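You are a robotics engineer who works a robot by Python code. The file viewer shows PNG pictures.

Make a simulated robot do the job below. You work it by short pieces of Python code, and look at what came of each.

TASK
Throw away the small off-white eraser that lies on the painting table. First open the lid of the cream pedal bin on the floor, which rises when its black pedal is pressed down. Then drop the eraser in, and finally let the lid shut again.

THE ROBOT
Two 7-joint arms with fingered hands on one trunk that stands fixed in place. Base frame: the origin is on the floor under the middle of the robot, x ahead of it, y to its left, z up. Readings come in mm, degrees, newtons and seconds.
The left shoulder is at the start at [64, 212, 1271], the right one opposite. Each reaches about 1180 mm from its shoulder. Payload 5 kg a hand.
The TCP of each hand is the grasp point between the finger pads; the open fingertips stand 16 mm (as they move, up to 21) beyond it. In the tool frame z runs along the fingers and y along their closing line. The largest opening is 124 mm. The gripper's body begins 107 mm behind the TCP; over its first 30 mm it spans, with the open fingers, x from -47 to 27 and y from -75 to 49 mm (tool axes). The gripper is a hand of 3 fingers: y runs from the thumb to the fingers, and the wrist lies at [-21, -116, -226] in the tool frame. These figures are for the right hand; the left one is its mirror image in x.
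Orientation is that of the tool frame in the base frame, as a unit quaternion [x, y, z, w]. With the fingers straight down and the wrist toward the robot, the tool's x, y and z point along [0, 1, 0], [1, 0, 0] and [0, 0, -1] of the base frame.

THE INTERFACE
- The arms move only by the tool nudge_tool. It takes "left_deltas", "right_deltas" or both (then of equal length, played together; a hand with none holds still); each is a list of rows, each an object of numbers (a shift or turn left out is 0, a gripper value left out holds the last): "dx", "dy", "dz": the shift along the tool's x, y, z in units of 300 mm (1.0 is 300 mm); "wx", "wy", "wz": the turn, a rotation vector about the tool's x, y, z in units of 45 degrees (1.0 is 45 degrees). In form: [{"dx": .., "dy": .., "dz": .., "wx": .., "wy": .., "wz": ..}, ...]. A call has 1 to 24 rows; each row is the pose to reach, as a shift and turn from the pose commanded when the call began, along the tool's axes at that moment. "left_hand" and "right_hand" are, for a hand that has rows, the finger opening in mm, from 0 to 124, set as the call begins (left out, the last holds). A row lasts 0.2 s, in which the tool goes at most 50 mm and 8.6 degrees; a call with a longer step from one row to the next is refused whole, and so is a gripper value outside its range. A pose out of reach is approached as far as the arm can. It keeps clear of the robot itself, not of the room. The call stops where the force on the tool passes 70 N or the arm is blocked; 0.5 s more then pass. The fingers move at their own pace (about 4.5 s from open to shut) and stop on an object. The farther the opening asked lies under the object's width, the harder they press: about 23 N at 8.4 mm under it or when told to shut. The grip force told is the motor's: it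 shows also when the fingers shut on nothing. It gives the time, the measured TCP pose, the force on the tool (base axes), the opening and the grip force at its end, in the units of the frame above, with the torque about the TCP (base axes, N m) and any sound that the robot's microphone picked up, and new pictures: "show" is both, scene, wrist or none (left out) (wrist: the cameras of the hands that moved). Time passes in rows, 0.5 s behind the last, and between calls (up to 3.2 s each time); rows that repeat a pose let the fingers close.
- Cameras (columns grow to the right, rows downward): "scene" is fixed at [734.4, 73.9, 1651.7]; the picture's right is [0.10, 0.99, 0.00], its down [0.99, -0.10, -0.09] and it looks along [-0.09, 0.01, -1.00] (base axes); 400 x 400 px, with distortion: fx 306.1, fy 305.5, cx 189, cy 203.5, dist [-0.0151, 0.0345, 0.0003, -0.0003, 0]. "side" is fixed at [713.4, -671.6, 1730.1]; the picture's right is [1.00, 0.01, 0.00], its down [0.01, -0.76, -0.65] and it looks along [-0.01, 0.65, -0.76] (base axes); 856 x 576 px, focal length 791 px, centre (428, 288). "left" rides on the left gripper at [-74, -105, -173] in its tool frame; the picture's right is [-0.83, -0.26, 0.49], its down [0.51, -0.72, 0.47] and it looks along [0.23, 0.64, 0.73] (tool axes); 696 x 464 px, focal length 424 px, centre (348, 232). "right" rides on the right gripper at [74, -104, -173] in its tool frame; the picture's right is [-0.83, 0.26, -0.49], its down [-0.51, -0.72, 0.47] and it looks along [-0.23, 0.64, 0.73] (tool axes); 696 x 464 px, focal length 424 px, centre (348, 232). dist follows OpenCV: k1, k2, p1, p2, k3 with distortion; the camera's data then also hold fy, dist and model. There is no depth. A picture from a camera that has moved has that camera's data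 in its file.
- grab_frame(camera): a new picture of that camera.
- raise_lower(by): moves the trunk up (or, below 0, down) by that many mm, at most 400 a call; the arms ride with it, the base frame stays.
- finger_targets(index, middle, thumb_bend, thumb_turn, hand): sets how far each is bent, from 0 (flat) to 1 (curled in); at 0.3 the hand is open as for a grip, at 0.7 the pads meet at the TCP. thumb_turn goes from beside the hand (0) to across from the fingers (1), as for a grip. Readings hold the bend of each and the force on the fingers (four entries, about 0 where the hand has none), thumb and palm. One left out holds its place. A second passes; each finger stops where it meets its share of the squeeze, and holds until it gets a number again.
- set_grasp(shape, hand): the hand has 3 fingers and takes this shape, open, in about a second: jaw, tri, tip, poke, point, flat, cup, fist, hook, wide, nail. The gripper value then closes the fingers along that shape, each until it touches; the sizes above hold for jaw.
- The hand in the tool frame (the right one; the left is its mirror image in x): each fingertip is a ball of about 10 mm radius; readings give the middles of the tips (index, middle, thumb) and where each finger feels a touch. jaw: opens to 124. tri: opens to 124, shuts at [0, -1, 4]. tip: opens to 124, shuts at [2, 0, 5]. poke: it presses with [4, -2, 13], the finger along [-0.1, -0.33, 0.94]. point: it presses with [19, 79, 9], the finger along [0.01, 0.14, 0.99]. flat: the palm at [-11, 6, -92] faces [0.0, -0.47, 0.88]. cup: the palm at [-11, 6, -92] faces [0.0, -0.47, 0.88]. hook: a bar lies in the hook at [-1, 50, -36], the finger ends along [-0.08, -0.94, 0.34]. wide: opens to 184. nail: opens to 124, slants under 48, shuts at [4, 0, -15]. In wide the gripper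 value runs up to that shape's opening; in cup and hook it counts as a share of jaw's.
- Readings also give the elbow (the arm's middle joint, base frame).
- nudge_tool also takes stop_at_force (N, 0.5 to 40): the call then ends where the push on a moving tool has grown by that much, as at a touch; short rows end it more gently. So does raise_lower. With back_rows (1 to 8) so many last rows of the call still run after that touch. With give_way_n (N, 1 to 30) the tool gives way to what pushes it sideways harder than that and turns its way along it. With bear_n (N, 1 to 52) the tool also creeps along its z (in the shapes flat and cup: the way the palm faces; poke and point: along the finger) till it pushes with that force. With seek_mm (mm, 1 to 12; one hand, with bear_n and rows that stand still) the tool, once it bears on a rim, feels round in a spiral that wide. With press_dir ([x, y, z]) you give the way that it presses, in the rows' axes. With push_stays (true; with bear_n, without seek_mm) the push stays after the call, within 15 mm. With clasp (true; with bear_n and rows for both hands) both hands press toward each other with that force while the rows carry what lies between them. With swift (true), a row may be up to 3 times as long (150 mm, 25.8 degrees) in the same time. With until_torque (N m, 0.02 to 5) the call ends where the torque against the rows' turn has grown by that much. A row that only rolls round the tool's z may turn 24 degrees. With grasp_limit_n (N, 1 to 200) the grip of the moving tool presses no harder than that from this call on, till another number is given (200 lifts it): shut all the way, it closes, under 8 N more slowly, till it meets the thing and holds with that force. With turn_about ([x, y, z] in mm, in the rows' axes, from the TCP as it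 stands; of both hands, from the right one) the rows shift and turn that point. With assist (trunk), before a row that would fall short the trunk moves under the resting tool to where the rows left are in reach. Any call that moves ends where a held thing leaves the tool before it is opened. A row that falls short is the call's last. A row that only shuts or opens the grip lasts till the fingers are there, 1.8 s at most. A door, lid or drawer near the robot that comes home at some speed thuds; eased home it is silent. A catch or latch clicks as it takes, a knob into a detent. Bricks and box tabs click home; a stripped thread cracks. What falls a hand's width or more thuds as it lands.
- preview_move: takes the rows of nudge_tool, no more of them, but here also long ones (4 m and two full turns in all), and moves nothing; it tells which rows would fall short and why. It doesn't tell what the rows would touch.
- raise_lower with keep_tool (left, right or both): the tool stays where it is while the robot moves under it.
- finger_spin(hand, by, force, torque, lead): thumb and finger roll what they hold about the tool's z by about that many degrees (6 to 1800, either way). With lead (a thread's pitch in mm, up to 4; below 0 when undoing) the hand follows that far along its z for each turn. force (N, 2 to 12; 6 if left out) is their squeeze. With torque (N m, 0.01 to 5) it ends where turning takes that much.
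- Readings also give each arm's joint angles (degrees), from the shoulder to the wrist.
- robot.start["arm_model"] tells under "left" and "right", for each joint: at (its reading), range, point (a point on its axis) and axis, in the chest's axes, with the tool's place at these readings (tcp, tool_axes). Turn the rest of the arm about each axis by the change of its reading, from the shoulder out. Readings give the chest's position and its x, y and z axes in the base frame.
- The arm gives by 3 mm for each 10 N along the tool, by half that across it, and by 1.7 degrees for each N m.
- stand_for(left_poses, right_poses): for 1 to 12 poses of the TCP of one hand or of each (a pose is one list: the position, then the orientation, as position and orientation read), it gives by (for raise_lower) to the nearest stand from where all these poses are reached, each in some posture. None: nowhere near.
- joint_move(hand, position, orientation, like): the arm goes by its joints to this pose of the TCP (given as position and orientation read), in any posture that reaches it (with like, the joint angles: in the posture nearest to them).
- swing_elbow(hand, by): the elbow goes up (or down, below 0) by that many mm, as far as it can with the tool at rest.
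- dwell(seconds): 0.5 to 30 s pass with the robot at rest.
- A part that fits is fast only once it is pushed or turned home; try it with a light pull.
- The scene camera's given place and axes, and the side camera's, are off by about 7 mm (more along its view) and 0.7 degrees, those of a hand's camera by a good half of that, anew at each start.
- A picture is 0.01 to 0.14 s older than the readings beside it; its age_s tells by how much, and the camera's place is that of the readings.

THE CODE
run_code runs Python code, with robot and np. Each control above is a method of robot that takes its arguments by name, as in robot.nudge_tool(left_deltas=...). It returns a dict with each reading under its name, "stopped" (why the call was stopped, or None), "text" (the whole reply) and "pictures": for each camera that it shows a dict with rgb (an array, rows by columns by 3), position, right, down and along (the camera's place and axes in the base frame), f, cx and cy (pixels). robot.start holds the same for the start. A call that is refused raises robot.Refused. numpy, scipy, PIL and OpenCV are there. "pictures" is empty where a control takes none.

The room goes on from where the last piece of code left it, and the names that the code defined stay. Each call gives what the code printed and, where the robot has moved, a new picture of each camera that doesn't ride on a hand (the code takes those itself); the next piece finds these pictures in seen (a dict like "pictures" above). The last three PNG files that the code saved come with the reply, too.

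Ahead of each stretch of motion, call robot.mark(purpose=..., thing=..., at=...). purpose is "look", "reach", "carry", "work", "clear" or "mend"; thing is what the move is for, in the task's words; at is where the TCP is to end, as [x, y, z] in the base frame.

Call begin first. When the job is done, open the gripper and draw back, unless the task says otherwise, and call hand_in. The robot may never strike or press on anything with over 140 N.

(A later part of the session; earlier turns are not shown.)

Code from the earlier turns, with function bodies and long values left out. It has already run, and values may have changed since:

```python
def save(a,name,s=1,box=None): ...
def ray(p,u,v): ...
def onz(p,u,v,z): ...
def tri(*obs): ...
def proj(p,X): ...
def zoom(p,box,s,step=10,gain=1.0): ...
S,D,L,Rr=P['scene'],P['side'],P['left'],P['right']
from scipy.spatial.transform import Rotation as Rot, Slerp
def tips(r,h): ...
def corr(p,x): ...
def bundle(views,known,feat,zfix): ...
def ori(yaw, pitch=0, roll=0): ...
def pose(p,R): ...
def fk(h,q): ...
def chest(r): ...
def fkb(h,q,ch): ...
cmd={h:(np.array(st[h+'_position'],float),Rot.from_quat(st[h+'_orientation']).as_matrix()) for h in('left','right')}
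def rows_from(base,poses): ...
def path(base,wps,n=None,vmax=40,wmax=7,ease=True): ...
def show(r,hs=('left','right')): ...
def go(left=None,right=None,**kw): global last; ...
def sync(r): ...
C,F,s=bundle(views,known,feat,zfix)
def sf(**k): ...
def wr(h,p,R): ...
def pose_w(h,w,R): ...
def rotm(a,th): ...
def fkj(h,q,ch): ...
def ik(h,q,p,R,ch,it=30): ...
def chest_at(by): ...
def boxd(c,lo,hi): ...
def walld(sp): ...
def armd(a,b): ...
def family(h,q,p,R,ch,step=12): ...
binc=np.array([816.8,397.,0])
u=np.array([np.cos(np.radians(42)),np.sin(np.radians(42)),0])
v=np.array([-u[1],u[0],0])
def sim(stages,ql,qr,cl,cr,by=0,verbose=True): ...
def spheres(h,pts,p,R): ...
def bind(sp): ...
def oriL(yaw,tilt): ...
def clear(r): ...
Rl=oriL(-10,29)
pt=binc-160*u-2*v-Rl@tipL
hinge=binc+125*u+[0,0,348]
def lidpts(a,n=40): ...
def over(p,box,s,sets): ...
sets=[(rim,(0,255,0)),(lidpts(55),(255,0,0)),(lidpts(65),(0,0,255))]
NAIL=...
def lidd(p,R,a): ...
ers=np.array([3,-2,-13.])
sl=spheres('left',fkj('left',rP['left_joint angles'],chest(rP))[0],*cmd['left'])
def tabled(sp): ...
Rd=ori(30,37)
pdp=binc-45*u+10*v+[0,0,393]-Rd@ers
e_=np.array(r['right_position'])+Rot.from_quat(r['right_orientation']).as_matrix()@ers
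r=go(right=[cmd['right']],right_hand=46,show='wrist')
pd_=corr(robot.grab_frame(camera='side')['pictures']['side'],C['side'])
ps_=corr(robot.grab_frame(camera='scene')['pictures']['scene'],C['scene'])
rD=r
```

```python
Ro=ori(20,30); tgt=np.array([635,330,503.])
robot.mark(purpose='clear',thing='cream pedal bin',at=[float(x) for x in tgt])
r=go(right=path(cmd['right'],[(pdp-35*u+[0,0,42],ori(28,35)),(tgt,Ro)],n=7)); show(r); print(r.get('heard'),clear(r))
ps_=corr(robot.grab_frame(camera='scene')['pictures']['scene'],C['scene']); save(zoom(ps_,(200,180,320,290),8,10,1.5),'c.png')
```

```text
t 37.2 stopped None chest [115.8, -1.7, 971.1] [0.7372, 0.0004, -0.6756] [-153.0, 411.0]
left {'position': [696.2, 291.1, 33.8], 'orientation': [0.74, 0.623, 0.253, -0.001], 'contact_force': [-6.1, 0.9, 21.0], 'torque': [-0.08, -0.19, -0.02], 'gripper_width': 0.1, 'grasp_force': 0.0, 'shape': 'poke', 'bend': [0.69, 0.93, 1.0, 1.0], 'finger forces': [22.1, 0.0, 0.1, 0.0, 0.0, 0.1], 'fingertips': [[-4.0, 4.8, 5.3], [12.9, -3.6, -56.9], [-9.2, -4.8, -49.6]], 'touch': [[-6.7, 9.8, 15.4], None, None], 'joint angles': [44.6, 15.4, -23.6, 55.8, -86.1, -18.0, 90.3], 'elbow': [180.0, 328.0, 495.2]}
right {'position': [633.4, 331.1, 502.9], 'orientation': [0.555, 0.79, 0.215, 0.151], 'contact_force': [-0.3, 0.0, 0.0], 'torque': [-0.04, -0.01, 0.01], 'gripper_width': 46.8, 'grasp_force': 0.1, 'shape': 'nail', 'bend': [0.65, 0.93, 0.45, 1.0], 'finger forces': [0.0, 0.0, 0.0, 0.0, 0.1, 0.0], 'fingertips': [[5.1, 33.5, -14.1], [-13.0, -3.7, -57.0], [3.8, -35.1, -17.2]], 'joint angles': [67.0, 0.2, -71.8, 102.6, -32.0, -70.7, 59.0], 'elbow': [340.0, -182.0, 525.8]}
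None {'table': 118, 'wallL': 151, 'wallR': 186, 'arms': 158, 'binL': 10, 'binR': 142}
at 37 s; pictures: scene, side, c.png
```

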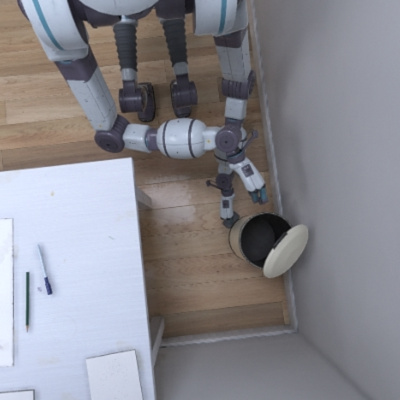

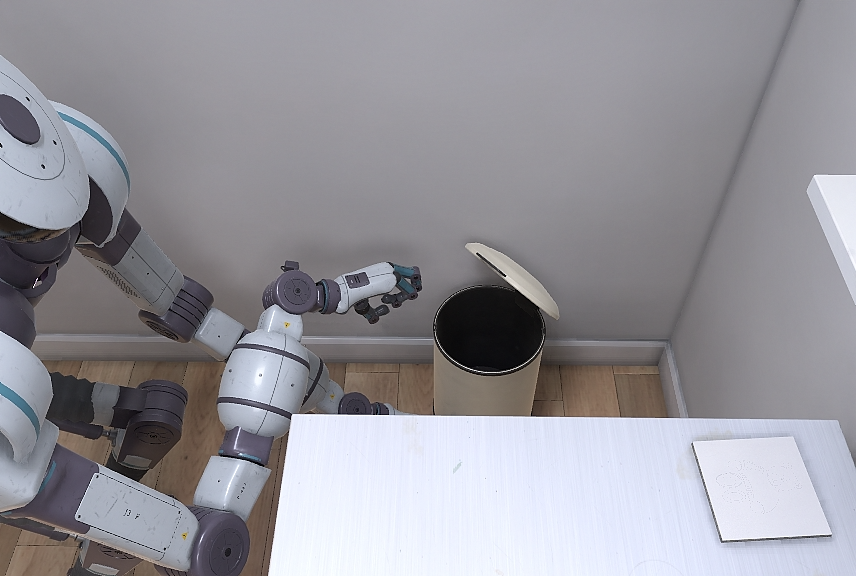

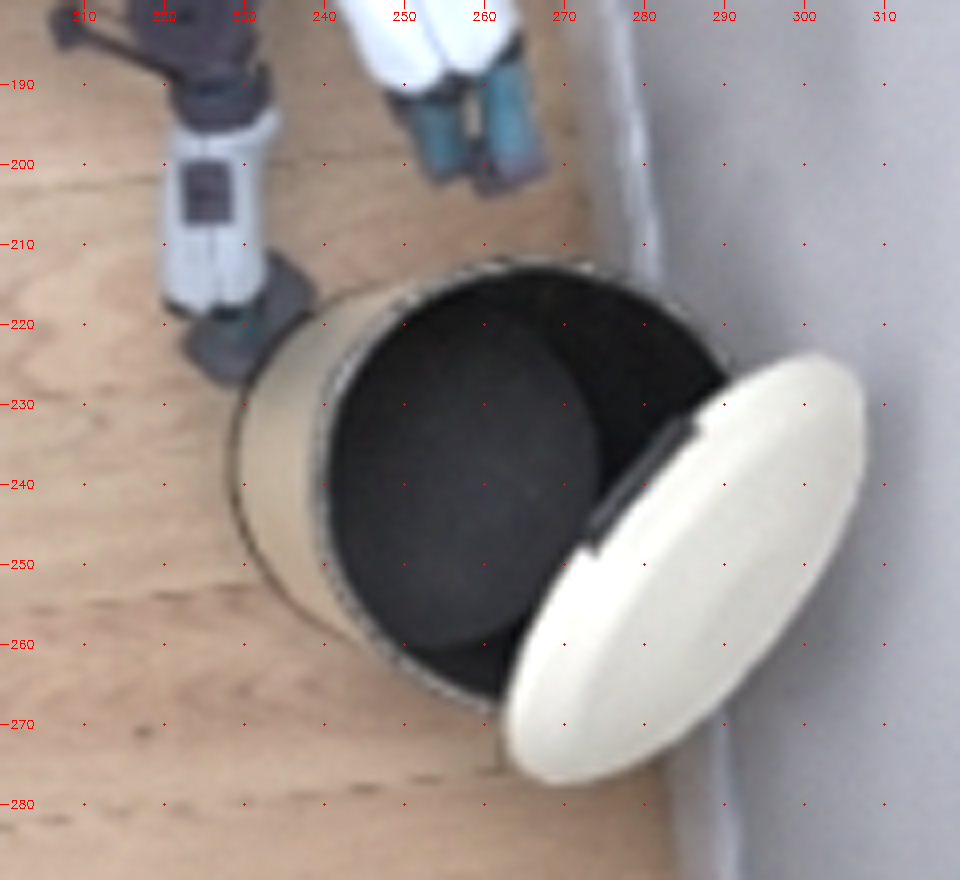

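```python
rE=r
def avg(c,n=6):
    ps=[robot.grab_frame(camera=c)['pictures'][c] for _ in range(n)]
    p=corr(ps[-1],C[c]); p['rgb']=np.mean([q['rgb'] for q in ps],0); return p
ps_=avg('scene',8); pr_=avg('right',2); pl_=avg('left',2); pd_=avg('side',2)
g=dict(ps_); g['rgb']=255*(ps_['rgb']/255)**.6
bot=[binc+[113*np.cos(t),113*np.sin(t),20] for t in np.linspace(0,2*np.pi,40)]
save(over(g,(140,140,320,340),6,[(bot,(0,255,0))]),'a.png')
save(np.vstack([255*(pr_['rgb']/255)**.7,255*(pl_['rgb']/255)**.7]),'b.png',1.3)
save(zoom(pd_,(260,230,600,420),3.5,1000),'c.png')
```

```text
at 37 s; pictures: a.png, b.png, c.png
```

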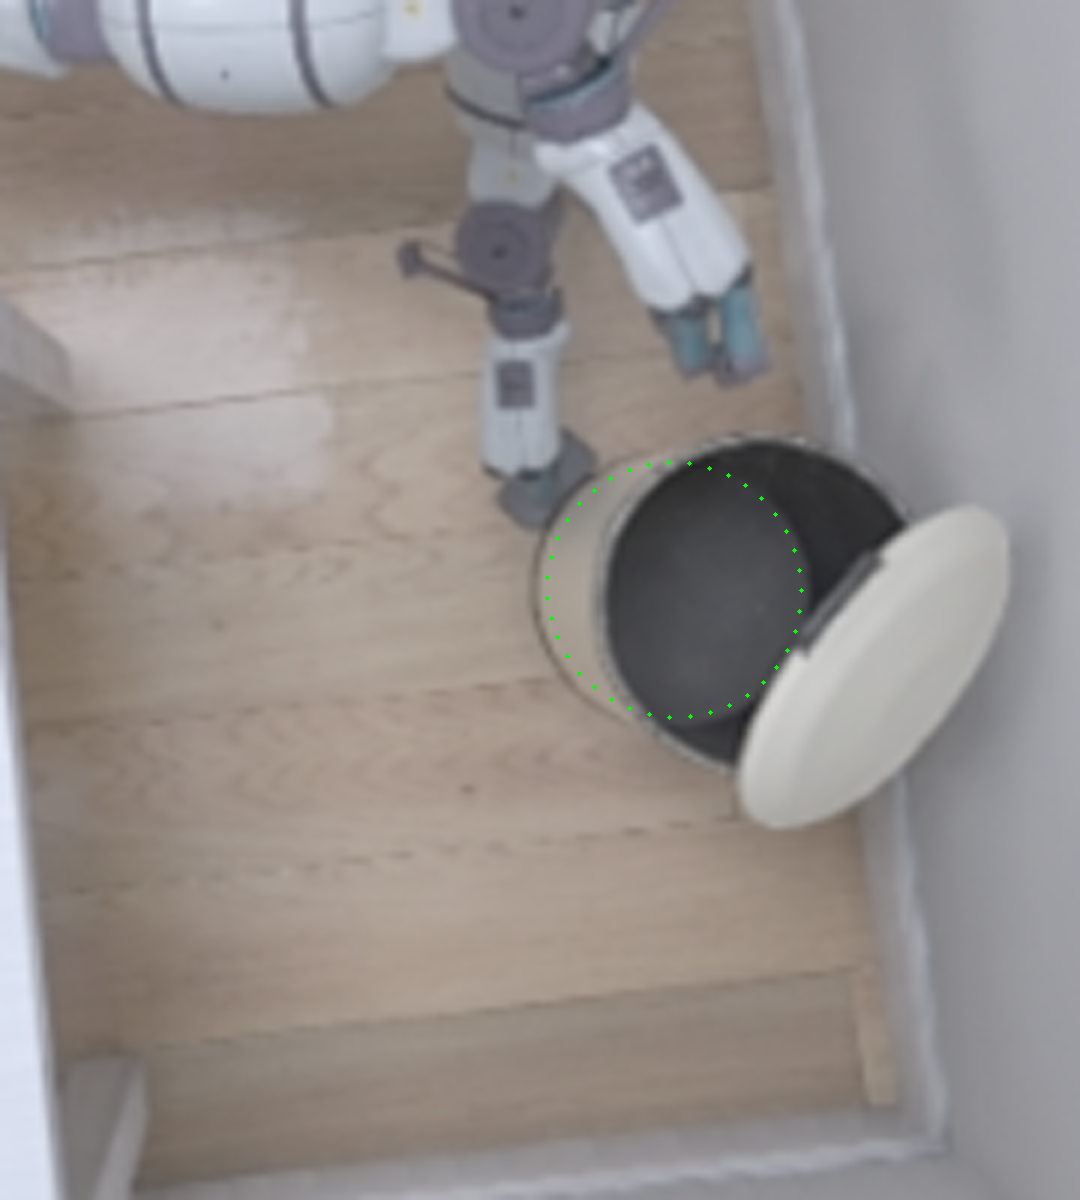

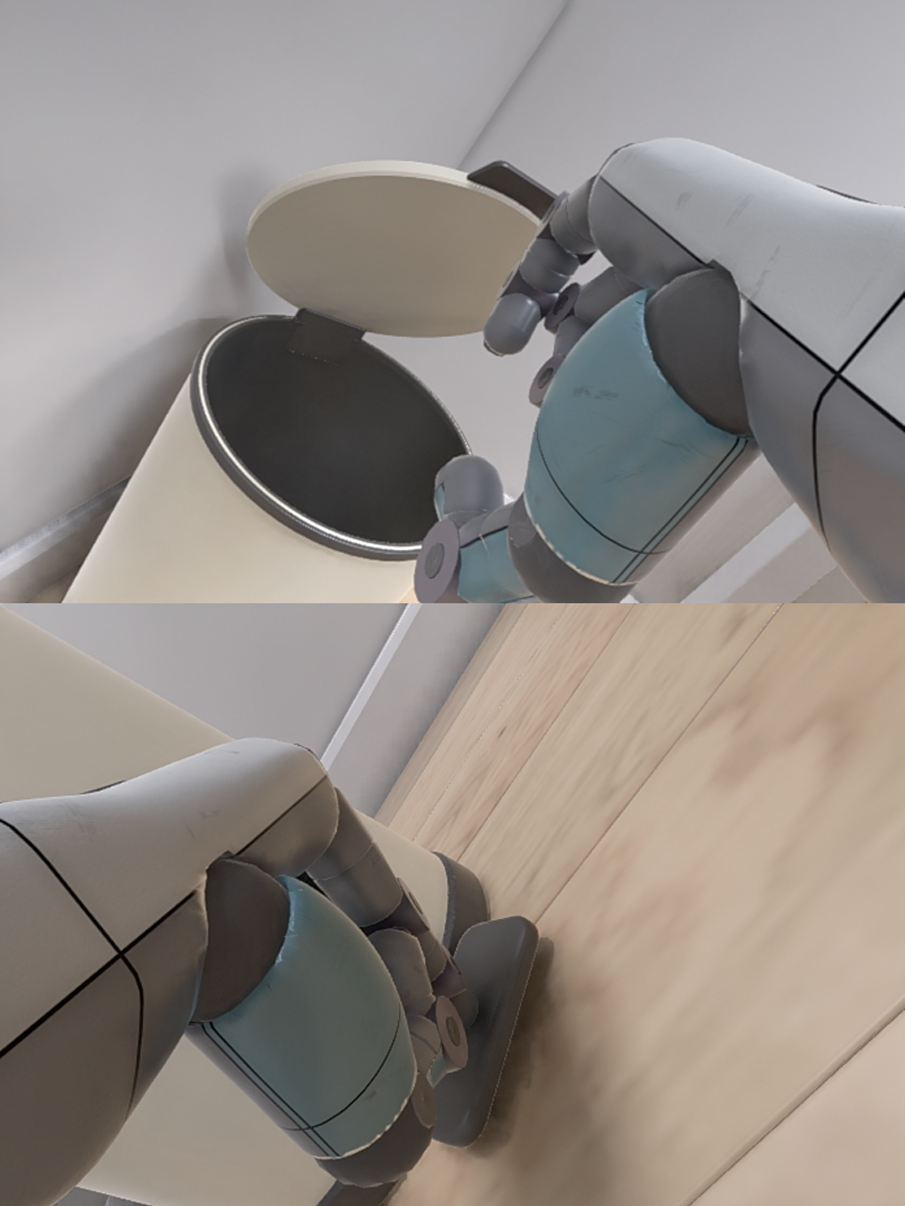

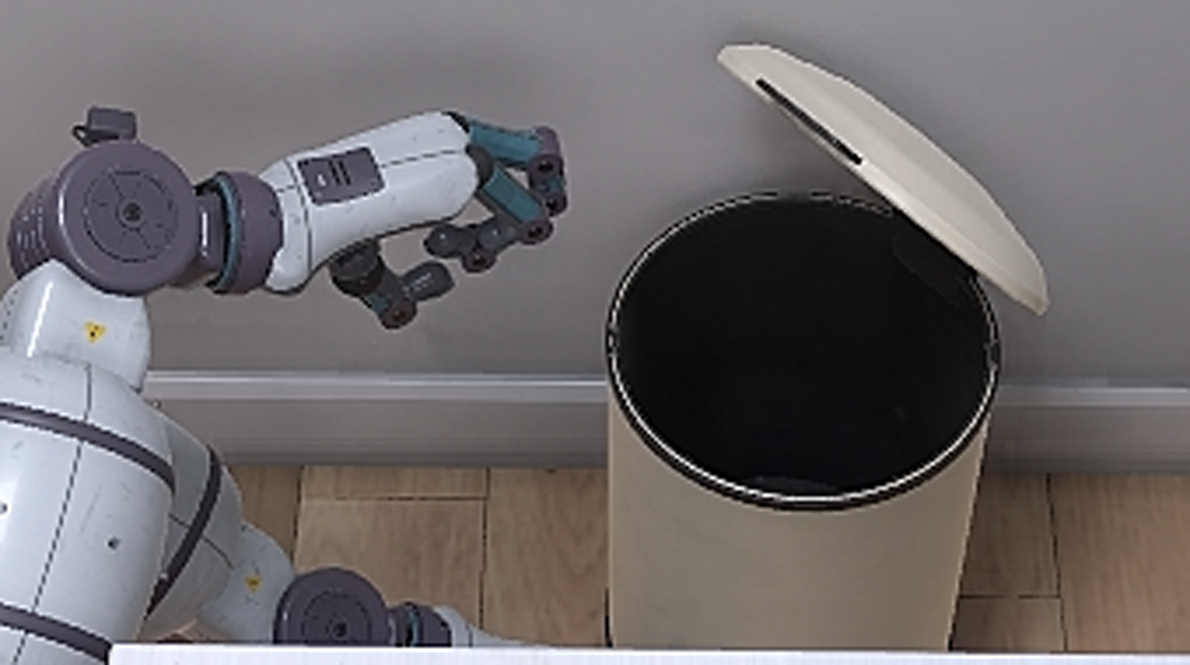

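```python
b_=pt+.7*v
lp=[(b_+[0,0,z],Rl) for z in (25,28,31,34,36.5,39,41,42.5,44,45.2,46.4,47.8,50,55)]+[(b_+[0,0,z]-d*u,Rl) for z,d in((66,7),(84,24),(104,48),(118,68),(124,77))]
pv=robot.preview_move(left_deltas=rows_from(cmd['left'],lp)); print(pv['text'])
if pv['text'].startswith('every row'):
    robot.mark(purpose='clear',thing='black pedal',at=[float(x) for x in lp[-1][0]])
    r=go(left=lp,show='wrist'); show(r); print(r.get('heard'),clear(r))
    ps_=avg('scene',2); pr_=avg('right',1); pl_=avg('left',1); pd_=avg('side',1)
    save(np.hstack([zoom(S,(190,180,320,300),5,1000),zoom(ps_,(190,180,320,300),5,1000)]),'a.png')
    save(np.vstack([pr_['rgb'],pl_['rgb']]),'b.png',1.2)
    save(np.hstack([zoom(D,(410,260,570,420),4,1000),zoom(pd_,(410,260,570,420),4,1000)]),'c.png')
```

```text
every row is in reach
left fingertips at the last pose, as now bent (base frame): [[645.0, 237.0, 115.0], [618.0, 234.0, 174.0], [618.0, 216.0, 159.0]]
t 41.5 stopped None chest [117.7, 0.4, 971.8] [0.7359, 0.0, -0.677] [-153.0, 411.0]
left {'position': [640.6, 240.9, 120.0], 'orientation': [0.743, 0.622, 0.248, -0.013], 'contact_force': [-0.4, 0.7, -0.9], 'torque': [-0.04, 0.02, -0.02], 'gripper_width': 0.1, 'grasp_force': 0.0, 'shape': 'poke', 'bend': [0.71, 0.93, 1.0, 1.0], 'finger forces': [0.0, 0.0, 0.0, 0.0, 0.1, 0.0], 'fingertips': [[-3.7, 1.4, 4.4], [12.9, -3.6, -56.9], [-9.2, -4.8, -49.6]], 'joint angles': [33.8, 19.8, -26.0, 82.6, -52.0, -29.3, 55.1], 'elbow': [92.7, 358.2, 499.0]}
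right {'position': [632.8, 330.8, 500.6], 'orientation': [0.555, 0.79, 0.214, 0.15], 'contact_force': [-0.5, 0.3, -0.5], 'torque': [0.0, 0.0, -0.01], 'gripper_width': 46.8, 'grasp_force': 0.1, 'shape': 'nail', 'bend': [0.65, 0.93, 0.45, 1.0], 'finger forces': [0.0, 0.0, 0.1, 0.1, 0.0, 0.0], 'fingertips': [[5.1, 33.5, -14.1], [-13.0, -3.7, -57.0], [3.8, -35.1, -17.2]], 'joint angles': [67.0, 0.2, -71.8, 102.6, -32.0, -70.7, 58.9], 'elbow': [340.0, -182.0, 525.8]}
thud {'table': 118, 'wallL': 116, 'wallR': 186, 'arms': 142, 'binL': 84, 'binR': 140}
at 41 s; pictures: scene, side, a.png, b.png, c.png
```

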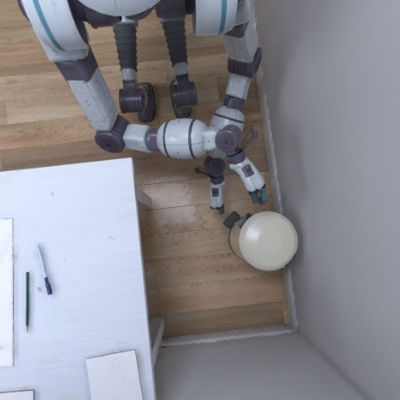

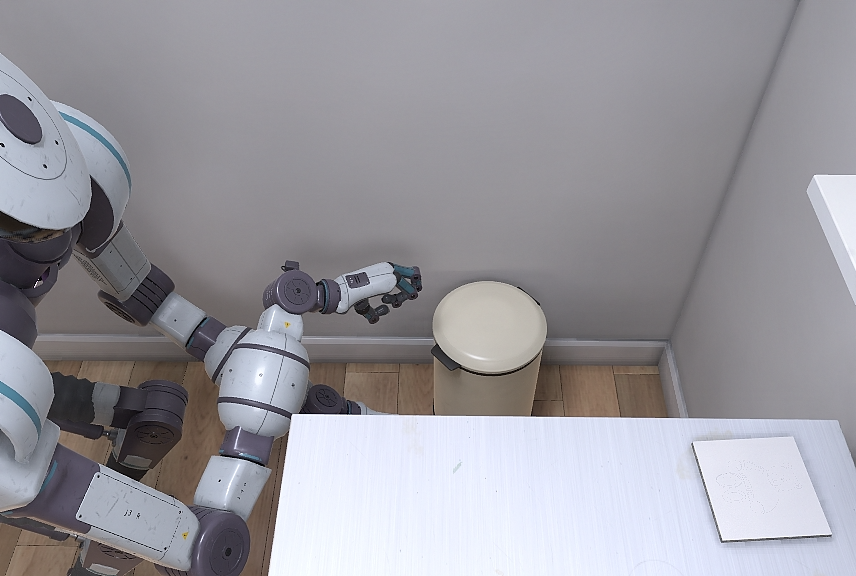

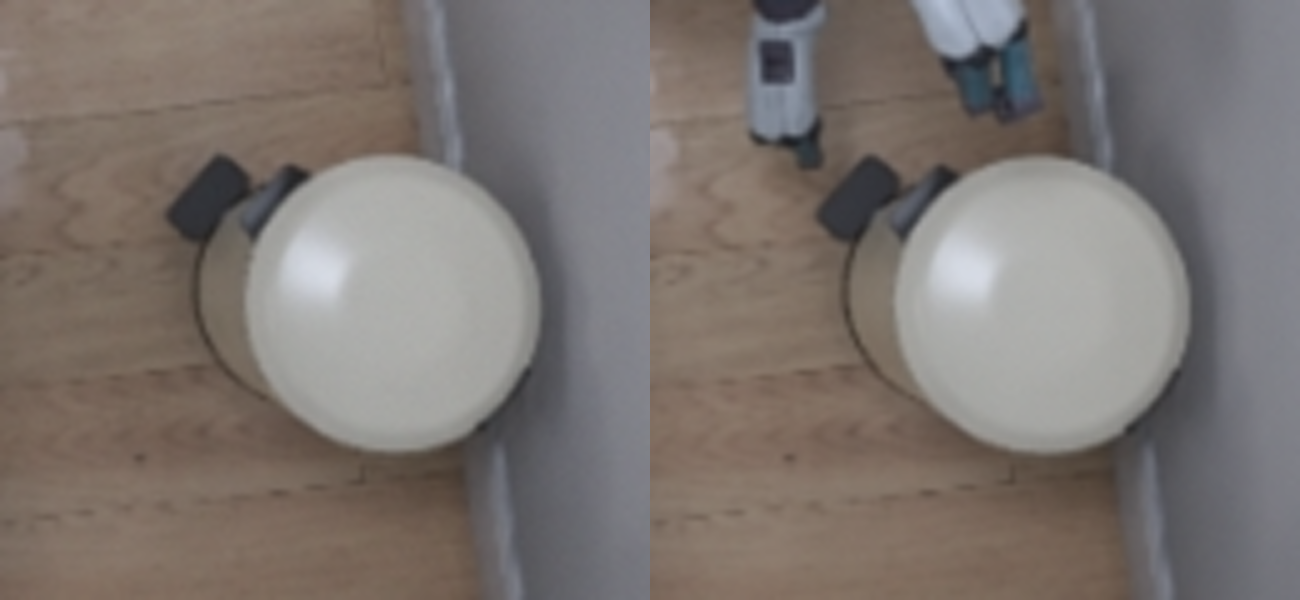

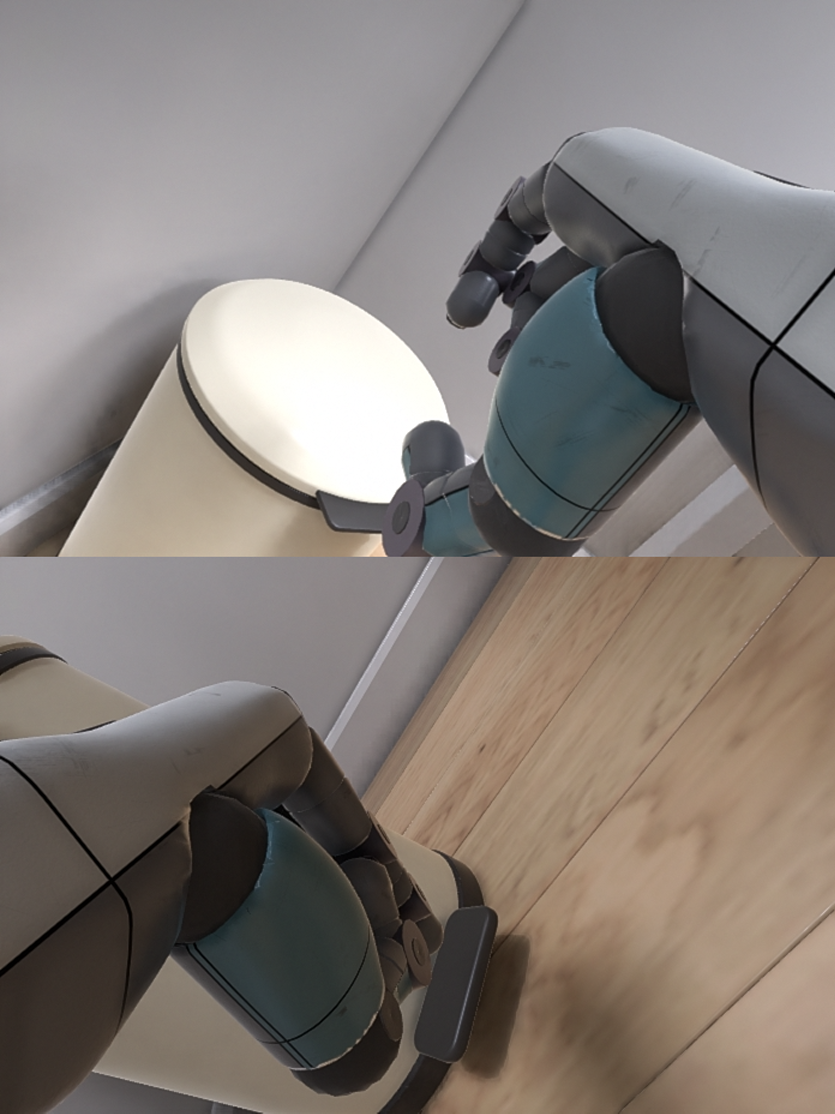

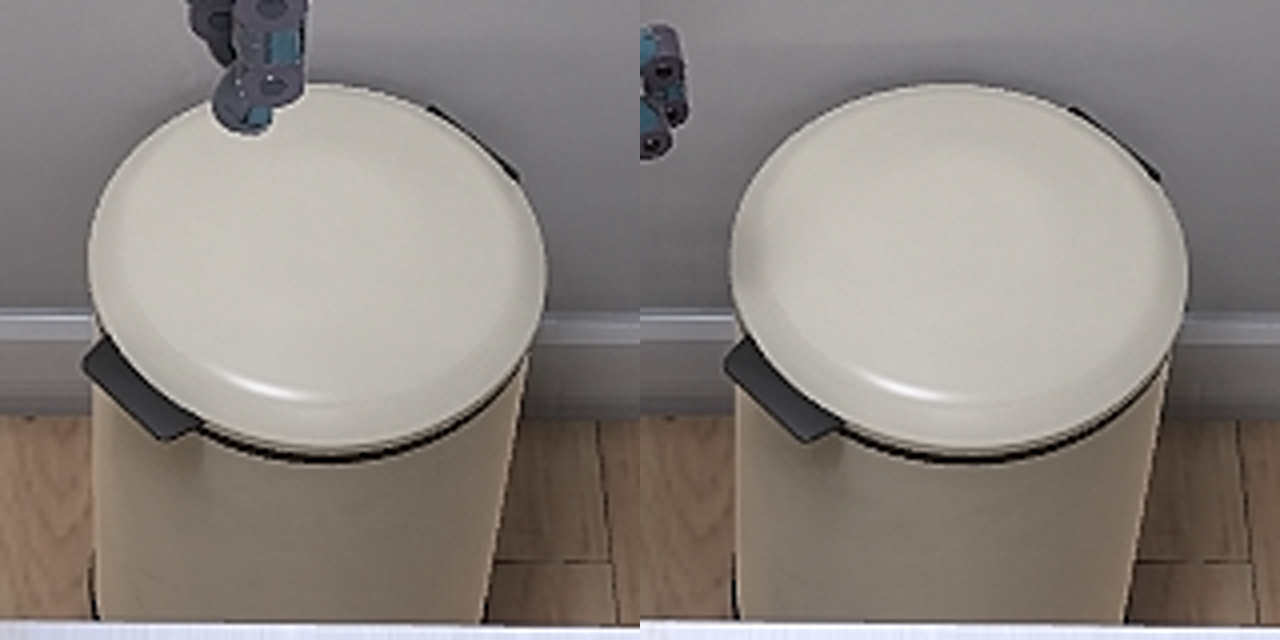

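Request:
hand_in()

```text
Handed in.
```

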